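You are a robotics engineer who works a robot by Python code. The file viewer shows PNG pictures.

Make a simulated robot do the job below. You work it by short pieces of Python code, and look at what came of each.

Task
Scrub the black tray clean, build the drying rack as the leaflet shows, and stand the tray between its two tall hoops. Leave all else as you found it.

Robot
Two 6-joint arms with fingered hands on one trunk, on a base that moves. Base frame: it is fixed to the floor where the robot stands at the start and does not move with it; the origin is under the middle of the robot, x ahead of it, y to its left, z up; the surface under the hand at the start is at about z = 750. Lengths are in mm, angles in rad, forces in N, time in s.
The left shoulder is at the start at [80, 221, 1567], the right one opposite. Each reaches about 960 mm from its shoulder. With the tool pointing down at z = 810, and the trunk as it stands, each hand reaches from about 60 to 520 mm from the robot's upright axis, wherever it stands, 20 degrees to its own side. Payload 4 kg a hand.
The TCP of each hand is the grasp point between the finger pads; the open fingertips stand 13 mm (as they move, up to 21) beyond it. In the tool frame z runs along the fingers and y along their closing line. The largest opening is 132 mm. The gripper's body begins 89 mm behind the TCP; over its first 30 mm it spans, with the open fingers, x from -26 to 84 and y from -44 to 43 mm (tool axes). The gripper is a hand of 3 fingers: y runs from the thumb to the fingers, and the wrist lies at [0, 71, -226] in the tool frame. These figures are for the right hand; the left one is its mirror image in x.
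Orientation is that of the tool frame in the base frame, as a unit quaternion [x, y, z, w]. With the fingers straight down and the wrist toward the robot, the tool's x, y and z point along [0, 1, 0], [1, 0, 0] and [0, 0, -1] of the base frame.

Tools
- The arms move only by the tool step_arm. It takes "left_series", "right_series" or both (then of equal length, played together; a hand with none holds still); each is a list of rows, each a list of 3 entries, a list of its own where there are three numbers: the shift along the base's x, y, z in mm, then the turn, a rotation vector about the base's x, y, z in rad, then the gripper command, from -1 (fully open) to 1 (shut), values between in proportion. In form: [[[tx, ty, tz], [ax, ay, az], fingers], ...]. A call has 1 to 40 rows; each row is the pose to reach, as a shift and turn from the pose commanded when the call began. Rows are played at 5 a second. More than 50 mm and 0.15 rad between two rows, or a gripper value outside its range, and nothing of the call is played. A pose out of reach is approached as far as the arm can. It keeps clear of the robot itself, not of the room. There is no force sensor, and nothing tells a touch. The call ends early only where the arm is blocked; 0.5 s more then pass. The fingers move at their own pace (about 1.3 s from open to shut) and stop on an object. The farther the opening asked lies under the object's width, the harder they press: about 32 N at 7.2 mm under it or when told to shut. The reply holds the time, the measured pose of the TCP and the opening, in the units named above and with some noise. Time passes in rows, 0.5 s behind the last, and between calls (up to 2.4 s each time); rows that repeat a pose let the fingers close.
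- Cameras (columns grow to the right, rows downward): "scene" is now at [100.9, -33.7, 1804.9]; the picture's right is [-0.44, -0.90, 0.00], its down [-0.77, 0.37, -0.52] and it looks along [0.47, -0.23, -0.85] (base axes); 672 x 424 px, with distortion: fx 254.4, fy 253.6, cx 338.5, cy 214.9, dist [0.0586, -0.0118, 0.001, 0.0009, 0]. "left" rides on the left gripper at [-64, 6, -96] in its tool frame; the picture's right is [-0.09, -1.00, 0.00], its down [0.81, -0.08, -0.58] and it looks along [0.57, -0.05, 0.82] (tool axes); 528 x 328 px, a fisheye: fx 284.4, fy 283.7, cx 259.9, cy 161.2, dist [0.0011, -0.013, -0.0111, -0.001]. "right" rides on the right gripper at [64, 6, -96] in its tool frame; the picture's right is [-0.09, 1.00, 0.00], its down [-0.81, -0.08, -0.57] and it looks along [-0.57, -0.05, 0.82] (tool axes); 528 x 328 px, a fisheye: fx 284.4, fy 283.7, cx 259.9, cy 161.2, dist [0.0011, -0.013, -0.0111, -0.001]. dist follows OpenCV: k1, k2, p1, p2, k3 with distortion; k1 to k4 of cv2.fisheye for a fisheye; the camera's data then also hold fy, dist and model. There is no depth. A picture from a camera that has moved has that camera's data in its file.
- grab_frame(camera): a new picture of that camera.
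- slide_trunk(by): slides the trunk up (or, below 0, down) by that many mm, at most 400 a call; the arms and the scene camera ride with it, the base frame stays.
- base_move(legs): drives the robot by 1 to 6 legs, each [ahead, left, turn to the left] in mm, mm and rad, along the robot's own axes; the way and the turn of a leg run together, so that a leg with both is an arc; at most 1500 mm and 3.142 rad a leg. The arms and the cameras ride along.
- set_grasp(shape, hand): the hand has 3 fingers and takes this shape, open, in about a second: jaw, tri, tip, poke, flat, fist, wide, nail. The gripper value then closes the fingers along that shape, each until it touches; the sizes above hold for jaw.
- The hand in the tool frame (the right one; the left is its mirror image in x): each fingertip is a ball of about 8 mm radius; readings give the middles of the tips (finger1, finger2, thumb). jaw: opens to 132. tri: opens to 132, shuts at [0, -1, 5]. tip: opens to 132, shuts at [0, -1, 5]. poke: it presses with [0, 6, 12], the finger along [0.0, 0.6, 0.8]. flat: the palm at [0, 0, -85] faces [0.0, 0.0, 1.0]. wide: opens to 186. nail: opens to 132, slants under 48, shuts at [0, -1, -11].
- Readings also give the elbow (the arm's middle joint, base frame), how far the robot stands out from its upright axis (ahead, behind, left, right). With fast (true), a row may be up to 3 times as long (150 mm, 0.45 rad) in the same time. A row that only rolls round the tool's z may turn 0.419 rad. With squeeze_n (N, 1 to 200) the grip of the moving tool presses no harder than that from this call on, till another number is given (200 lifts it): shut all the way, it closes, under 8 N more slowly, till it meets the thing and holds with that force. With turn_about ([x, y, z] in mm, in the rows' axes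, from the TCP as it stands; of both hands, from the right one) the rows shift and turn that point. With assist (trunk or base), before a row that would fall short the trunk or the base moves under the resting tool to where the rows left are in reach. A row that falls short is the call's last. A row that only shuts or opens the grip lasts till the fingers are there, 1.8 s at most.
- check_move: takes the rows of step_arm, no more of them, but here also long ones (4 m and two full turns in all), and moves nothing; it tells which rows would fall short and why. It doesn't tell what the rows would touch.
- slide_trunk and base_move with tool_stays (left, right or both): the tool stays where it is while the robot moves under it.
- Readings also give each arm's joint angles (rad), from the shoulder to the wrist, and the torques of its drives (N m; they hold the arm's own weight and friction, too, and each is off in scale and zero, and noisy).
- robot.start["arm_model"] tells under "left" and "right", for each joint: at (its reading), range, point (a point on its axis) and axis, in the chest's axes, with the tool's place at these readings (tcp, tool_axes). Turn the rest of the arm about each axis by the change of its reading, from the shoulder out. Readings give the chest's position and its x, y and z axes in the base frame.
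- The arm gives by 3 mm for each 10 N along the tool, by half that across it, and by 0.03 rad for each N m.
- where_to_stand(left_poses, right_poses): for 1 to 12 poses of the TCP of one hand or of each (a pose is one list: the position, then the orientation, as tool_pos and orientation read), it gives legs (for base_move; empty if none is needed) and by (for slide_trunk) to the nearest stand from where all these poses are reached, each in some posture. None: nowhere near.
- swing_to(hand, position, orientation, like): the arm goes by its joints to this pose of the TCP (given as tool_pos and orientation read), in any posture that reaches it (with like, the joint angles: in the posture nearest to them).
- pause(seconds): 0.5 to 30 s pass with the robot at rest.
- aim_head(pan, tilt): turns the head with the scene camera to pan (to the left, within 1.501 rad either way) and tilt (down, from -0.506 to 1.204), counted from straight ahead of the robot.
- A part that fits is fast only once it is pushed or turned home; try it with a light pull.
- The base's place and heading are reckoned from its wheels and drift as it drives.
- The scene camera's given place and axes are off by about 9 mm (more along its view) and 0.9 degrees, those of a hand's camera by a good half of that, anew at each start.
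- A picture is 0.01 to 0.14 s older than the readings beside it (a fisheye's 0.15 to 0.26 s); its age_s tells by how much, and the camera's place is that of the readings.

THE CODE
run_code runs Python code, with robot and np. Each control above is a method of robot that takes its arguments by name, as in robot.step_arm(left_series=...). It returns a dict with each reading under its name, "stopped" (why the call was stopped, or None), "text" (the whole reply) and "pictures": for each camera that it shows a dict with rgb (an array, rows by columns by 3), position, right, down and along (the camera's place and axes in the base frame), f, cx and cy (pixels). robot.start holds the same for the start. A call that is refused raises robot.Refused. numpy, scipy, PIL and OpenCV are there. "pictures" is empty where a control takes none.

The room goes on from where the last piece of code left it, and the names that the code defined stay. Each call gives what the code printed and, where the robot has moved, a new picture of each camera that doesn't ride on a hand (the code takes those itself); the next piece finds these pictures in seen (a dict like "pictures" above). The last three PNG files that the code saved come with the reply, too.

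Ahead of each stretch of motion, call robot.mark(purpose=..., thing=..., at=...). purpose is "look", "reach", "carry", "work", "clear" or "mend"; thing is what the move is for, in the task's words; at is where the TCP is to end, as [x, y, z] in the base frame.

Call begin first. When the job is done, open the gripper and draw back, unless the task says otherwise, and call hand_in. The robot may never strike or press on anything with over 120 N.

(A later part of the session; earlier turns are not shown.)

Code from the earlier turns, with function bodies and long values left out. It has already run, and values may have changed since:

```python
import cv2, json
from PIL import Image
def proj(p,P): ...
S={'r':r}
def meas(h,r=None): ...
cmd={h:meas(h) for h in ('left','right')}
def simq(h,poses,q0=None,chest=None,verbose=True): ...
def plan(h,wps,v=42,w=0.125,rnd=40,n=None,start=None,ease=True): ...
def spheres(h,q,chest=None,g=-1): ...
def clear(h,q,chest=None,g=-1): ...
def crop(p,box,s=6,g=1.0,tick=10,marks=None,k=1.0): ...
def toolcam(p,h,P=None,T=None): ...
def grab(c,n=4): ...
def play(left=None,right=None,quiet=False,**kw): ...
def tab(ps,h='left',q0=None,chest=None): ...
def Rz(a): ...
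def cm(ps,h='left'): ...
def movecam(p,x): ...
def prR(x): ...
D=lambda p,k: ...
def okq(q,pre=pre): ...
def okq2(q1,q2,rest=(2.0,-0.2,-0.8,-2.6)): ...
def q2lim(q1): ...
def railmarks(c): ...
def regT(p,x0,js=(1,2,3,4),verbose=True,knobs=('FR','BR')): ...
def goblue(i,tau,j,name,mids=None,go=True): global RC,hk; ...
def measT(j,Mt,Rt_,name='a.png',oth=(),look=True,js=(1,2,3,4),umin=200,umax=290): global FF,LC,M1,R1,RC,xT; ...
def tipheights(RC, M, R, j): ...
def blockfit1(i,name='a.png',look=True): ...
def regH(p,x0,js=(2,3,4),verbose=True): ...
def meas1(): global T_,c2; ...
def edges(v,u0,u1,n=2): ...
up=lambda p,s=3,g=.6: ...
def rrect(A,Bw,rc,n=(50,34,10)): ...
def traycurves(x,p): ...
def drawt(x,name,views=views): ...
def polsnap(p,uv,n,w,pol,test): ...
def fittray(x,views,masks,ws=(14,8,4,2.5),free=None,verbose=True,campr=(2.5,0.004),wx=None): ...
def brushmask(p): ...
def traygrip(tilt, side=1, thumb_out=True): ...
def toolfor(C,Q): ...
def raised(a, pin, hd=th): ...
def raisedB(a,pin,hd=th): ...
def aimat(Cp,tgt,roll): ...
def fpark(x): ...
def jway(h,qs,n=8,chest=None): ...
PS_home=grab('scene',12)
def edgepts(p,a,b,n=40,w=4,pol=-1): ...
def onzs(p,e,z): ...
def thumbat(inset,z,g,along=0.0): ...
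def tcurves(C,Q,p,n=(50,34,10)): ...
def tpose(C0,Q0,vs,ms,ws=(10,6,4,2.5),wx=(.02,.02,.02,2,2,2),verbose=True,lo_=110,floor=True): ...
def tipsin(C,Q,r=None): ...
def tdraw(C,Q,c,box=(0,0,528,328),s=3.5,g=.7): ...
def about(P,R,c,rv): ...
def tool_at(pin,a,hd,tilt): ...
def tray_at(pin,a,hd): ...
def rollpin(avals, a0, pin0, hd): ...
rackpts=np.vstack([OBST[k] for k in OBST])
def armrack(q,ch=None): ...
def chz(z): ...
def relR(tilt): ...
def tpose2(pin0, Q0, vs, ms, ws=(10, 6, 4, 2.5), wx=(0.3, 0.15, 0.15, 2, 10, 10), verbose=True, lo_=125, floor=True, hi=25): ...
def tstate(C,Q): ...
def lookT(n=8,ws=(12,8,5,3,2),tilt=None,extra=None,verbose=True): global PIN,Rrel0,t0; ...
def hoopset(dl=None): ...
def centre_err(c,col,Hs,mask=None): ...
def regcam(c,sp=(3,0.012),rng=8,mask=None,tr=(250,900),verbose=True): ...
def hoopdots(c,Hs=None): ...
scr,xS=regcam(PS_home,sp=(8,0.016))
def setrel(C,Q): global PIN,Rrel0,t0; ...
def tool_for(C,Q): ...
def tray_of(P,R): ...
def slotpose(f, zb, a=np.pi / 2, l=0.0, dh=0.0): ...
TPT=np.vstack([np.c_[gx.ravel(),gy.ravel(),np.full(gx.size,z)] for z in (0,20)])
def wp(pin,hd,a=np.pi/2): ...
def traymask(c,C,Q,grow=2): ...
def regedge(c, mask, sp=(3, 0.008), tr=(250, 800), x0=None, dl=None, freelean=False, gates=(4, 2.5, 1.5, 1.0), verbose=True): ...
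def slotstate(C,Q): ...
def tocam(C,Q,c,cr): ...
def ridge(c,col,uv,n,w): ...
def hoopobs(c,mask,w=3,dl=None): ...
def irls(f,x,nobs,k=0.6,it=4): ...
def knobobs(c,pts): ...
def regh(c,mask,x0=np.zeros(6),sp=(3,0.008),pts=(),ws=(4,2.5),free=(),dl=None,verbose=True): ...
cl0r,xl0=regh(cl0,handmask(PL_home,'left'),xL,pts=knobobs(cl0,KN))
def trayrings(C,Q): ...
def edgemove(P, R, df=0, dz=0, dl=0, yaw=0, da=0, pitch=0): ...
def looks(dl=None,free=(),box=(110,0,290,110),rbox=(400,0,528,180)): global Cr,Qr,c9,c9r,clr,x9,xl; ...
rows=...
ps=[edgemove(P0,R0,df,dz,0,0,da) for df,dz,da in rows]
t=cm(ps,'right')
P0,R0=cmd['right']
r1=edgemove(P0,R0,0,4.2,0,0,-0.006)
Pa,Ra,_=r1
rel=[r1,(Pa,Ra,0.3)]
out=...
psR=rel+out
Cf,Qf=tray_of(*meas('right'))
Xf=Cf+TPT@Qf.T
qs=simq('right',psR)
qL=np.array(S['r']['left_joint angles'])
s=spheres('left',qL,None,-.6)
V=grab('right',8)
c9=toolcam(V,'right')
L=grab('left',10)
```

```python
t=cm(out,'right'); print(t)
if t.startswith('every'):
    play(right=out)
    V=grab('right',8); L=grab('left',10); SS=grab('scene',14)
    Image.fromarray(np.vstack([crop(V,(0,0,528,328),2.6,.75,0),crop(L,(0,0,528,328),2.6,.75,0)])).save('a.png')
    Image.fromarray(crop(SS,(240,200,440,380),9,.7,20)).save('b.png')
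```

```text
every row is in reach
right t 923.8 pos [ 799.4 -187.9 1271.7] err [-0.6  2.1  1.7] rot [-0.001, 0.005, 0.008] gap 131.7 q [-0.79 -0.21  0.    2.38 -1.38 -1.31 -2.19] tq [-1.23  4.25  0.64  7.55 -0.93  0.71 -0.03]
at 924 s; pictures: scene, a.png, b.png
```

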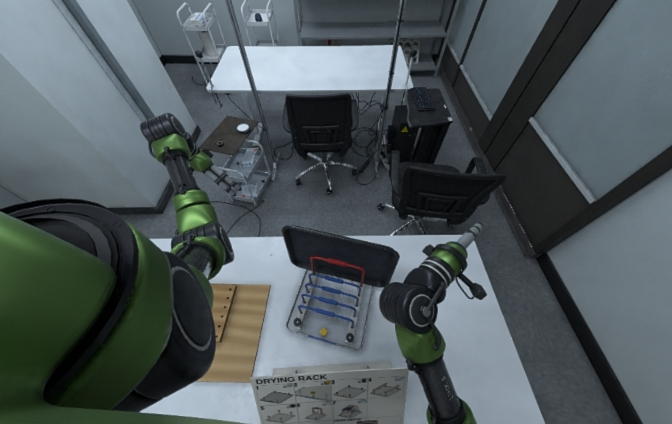

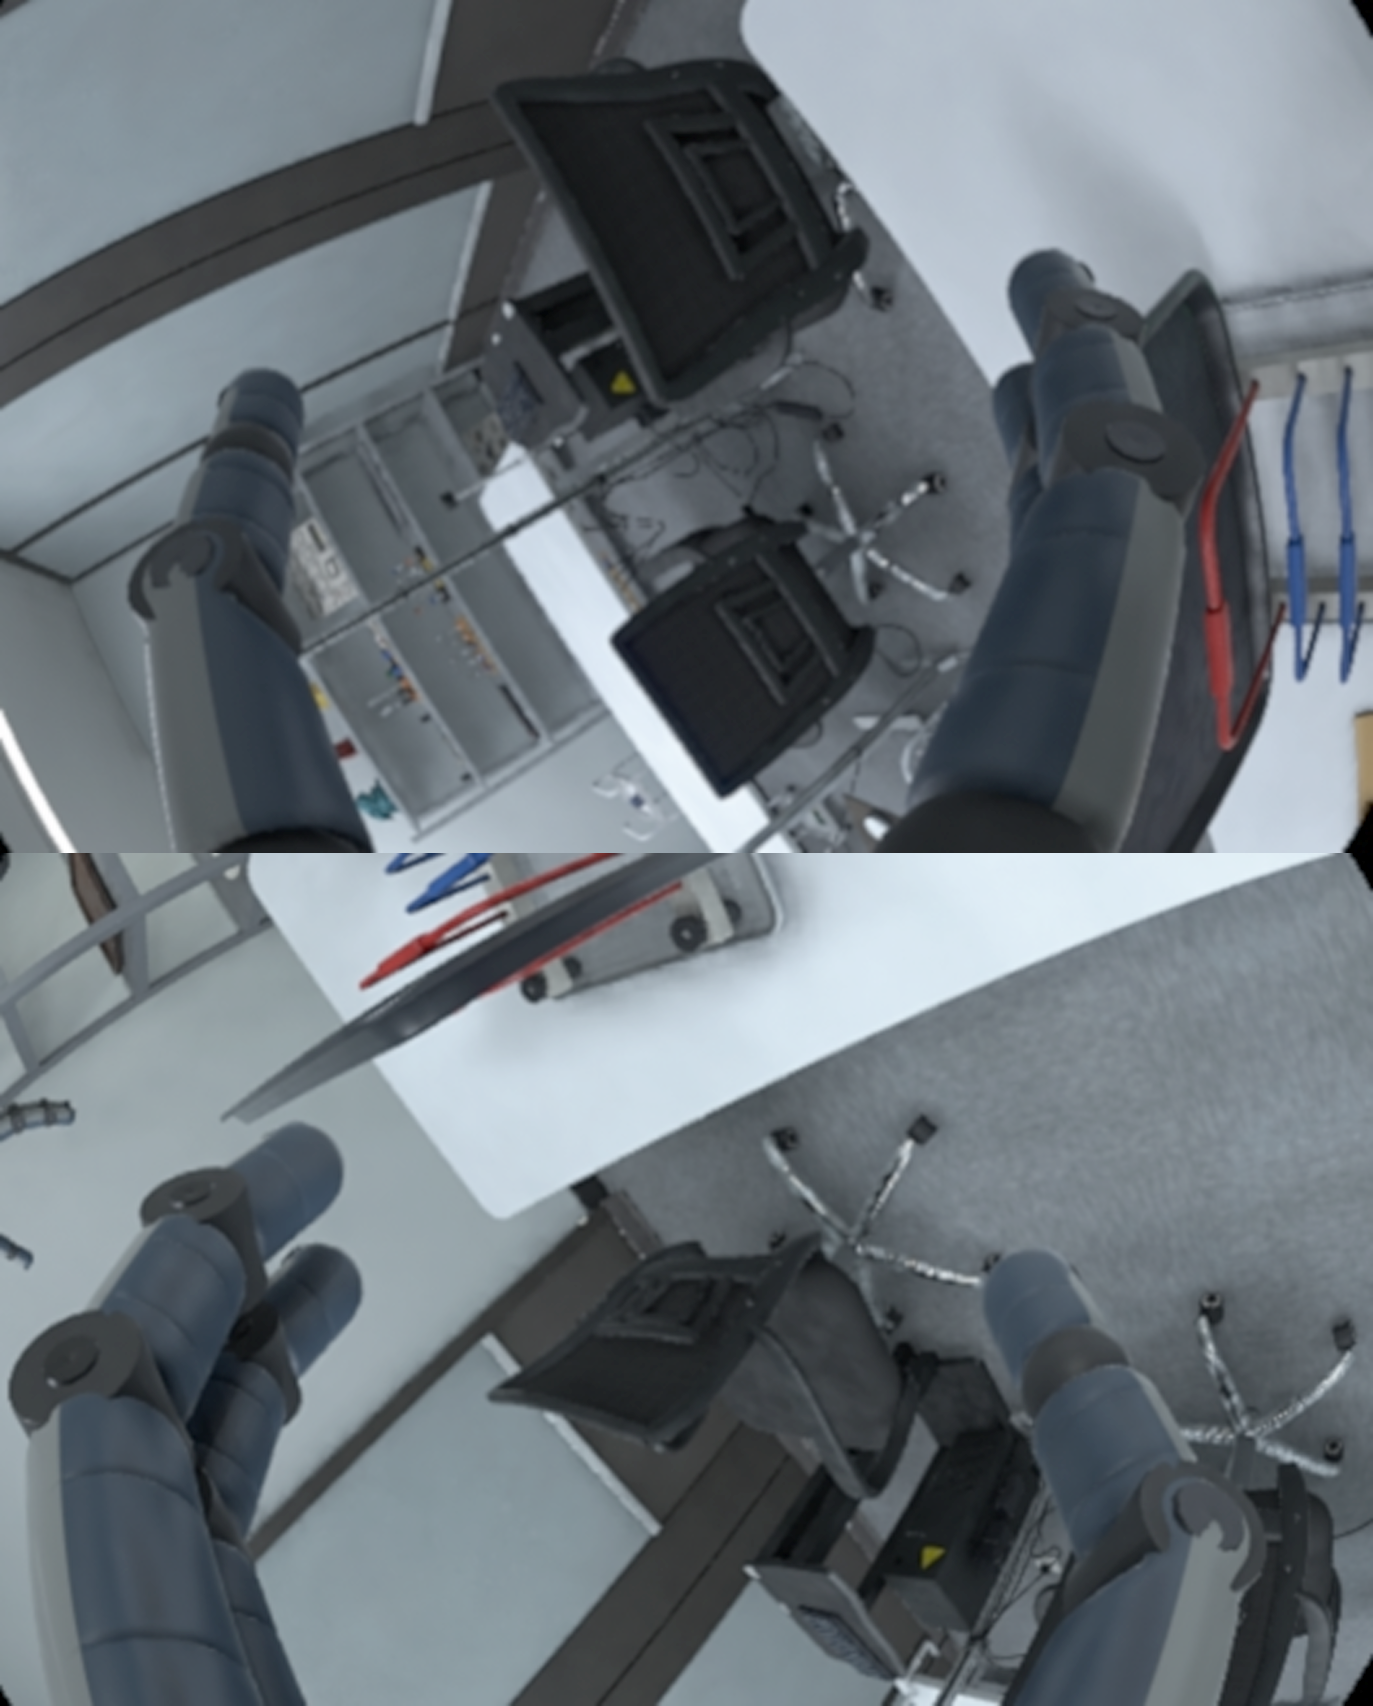

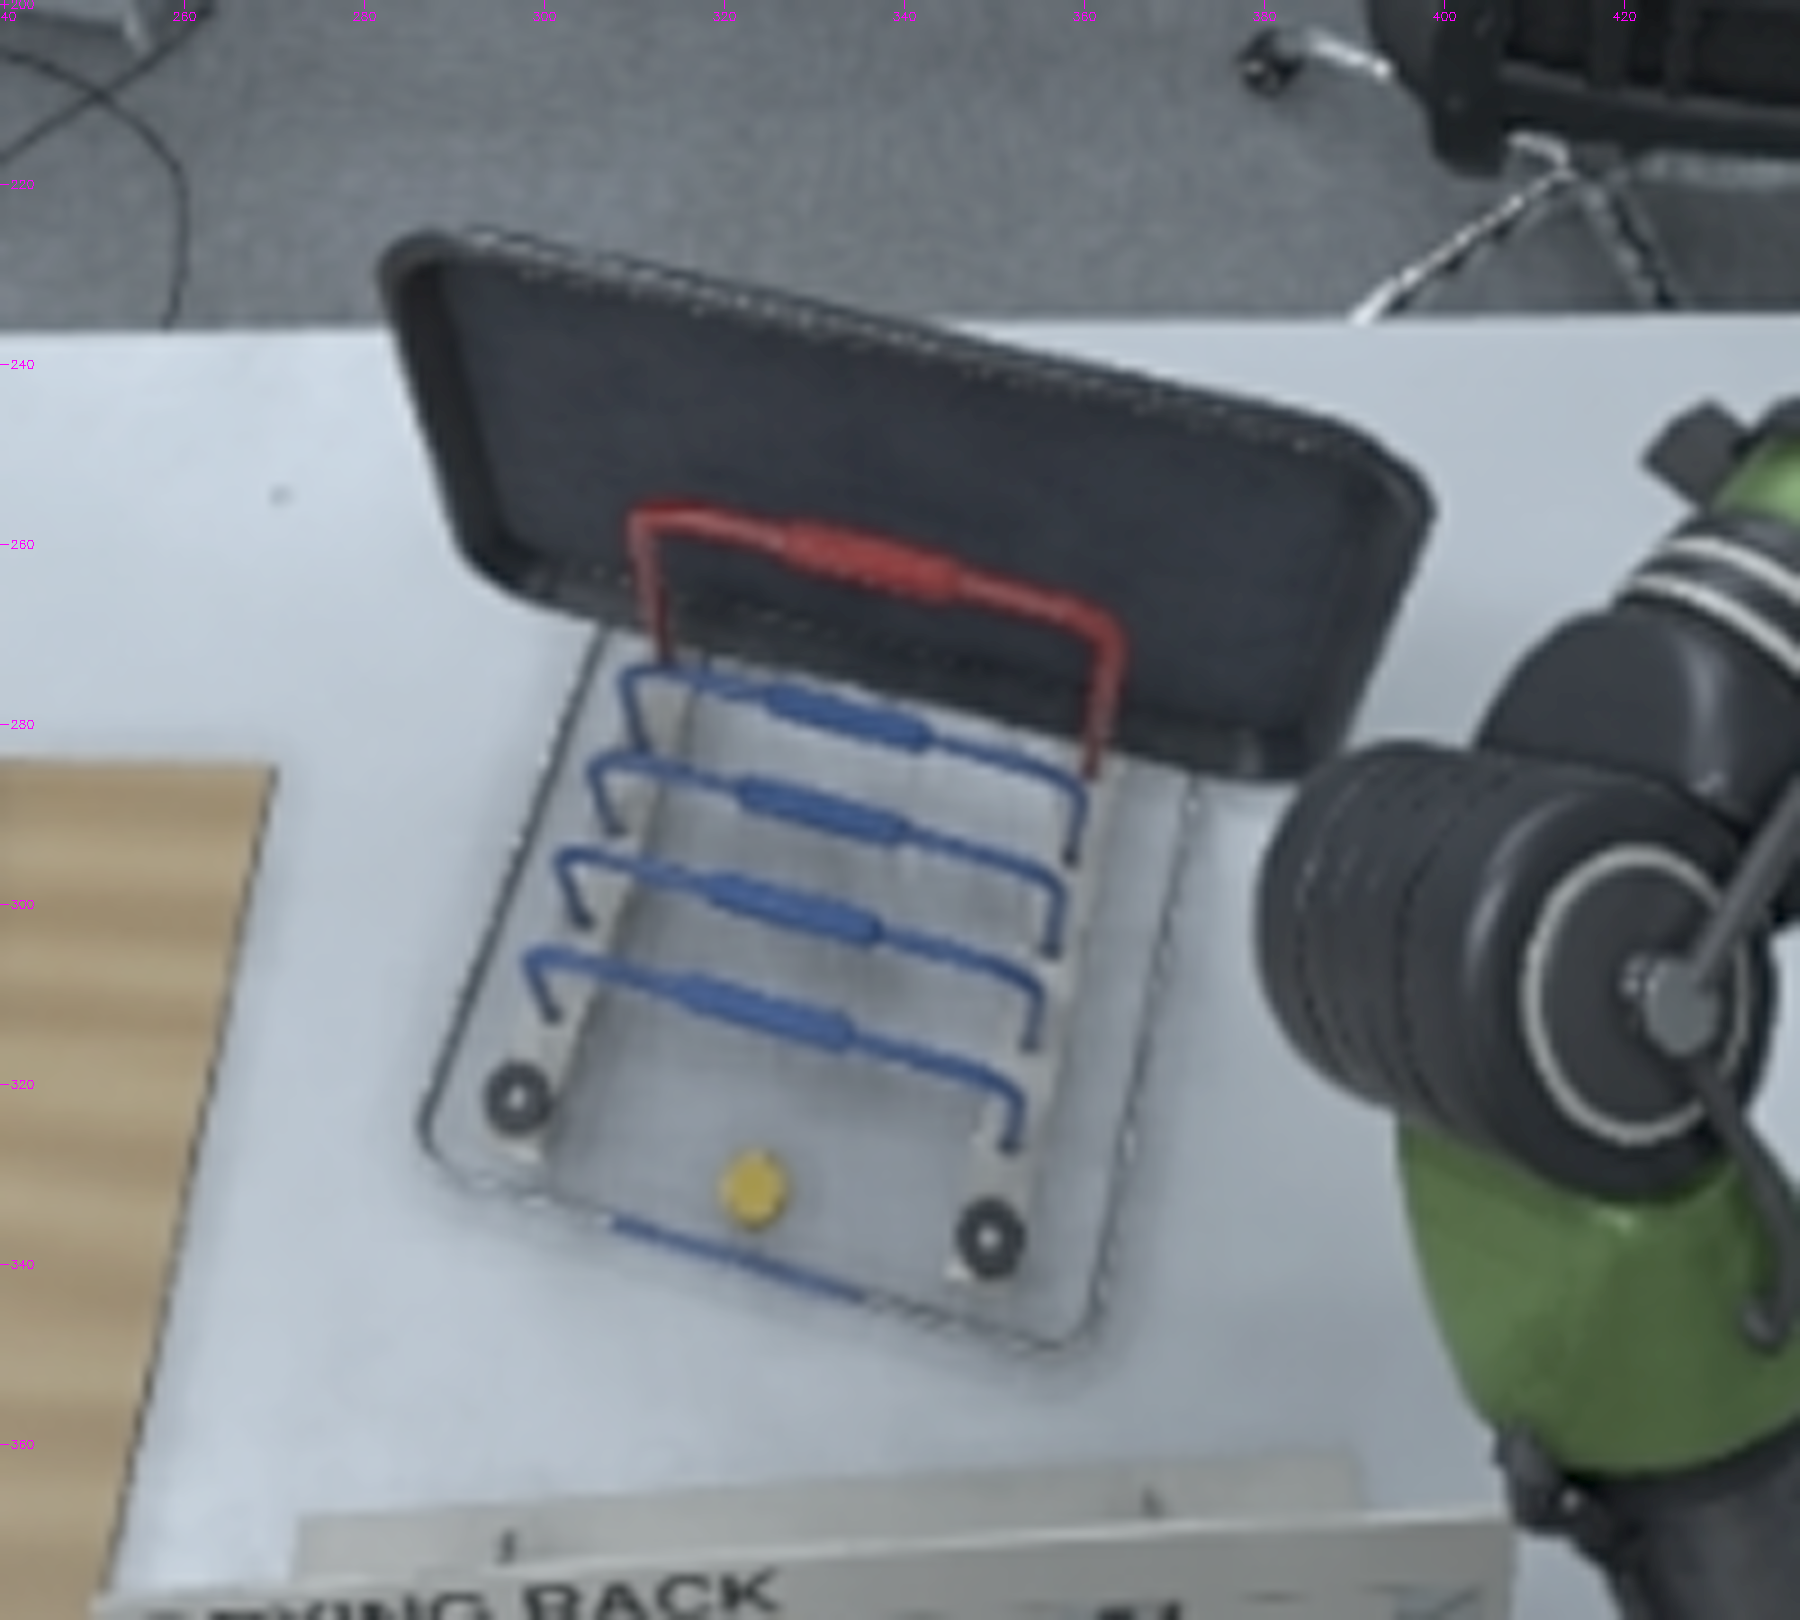

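```python
SS=grab('scene',14)
def shift(a,b,box):
    x0,y0,x1,y1=box; A=a['rgb'][y0:y1,x0:x1].astype(np.float32).mean(2); Bq=b['rgb'][y0:y1,x0:x1].astype(np.float32).mean(2)
    w=np.eye(2,3,dtype=np.float32); cc,w=cv2.findTransformECC(A,Bq,w,cv2.MOTION_TRANSLATION,(3,100,1e-6),None,1); return np.round(w[:,2],2).tolist(),round(cc,3)
for nm,box in dict(rack=(284,292,366,352),leaflet=(250,372,395,420),board=(218,280,276,386),farTable=(215,45,410,95)).items(): print(nm,shift(PS_home,SS,box))
ssr=movecam(SS,xS)
Image.fromarray(np.hstack([crop(PS_home,(200,205,440,424),4,.8,0),crop(SS,(200,205,440,424),4,.8,0)])).save('a.png')
```

```text
rack ([0.05000000074505806, -0.1899999976158142], 0.894)
leaflet ([-0.019999999552965164, -0.14000000059604645], 0.986)
board ([-0.20000000298023224, -0.20000000298023224], 0.985)
farTable ([0.009999999776482582, -0.3400000035762787], 0.994)
at 924 s; pictures: a.png
```

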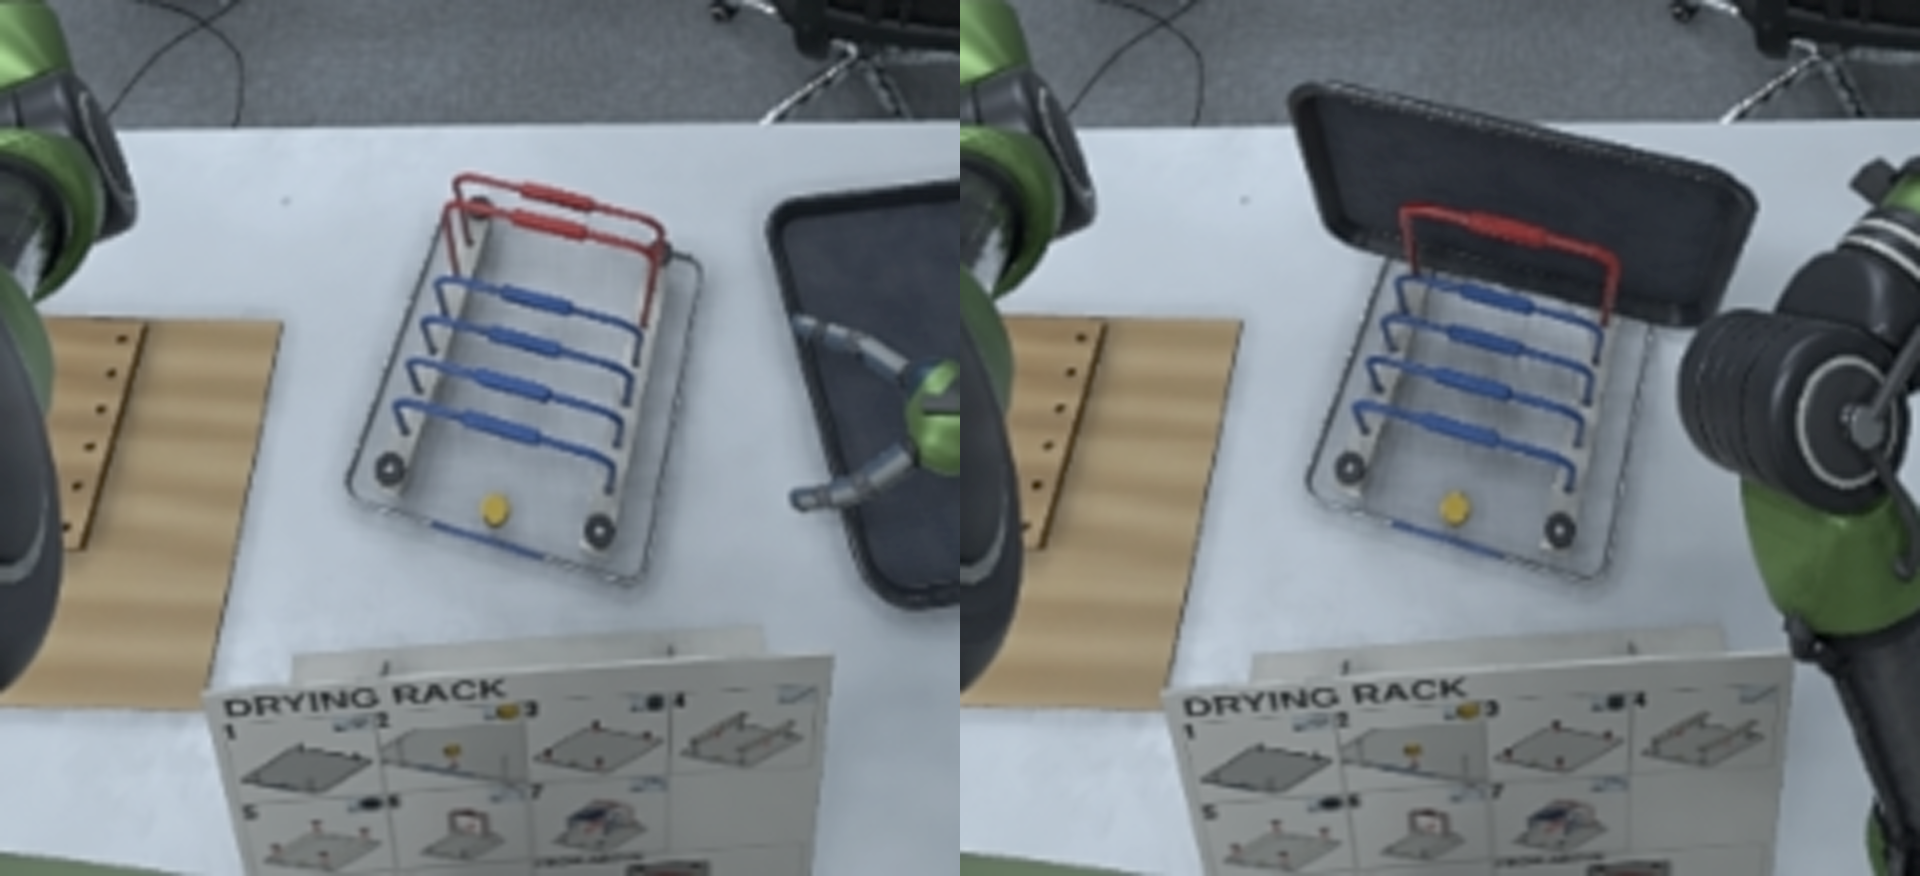

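Request:
hand_in()

```text
Handed in.
```

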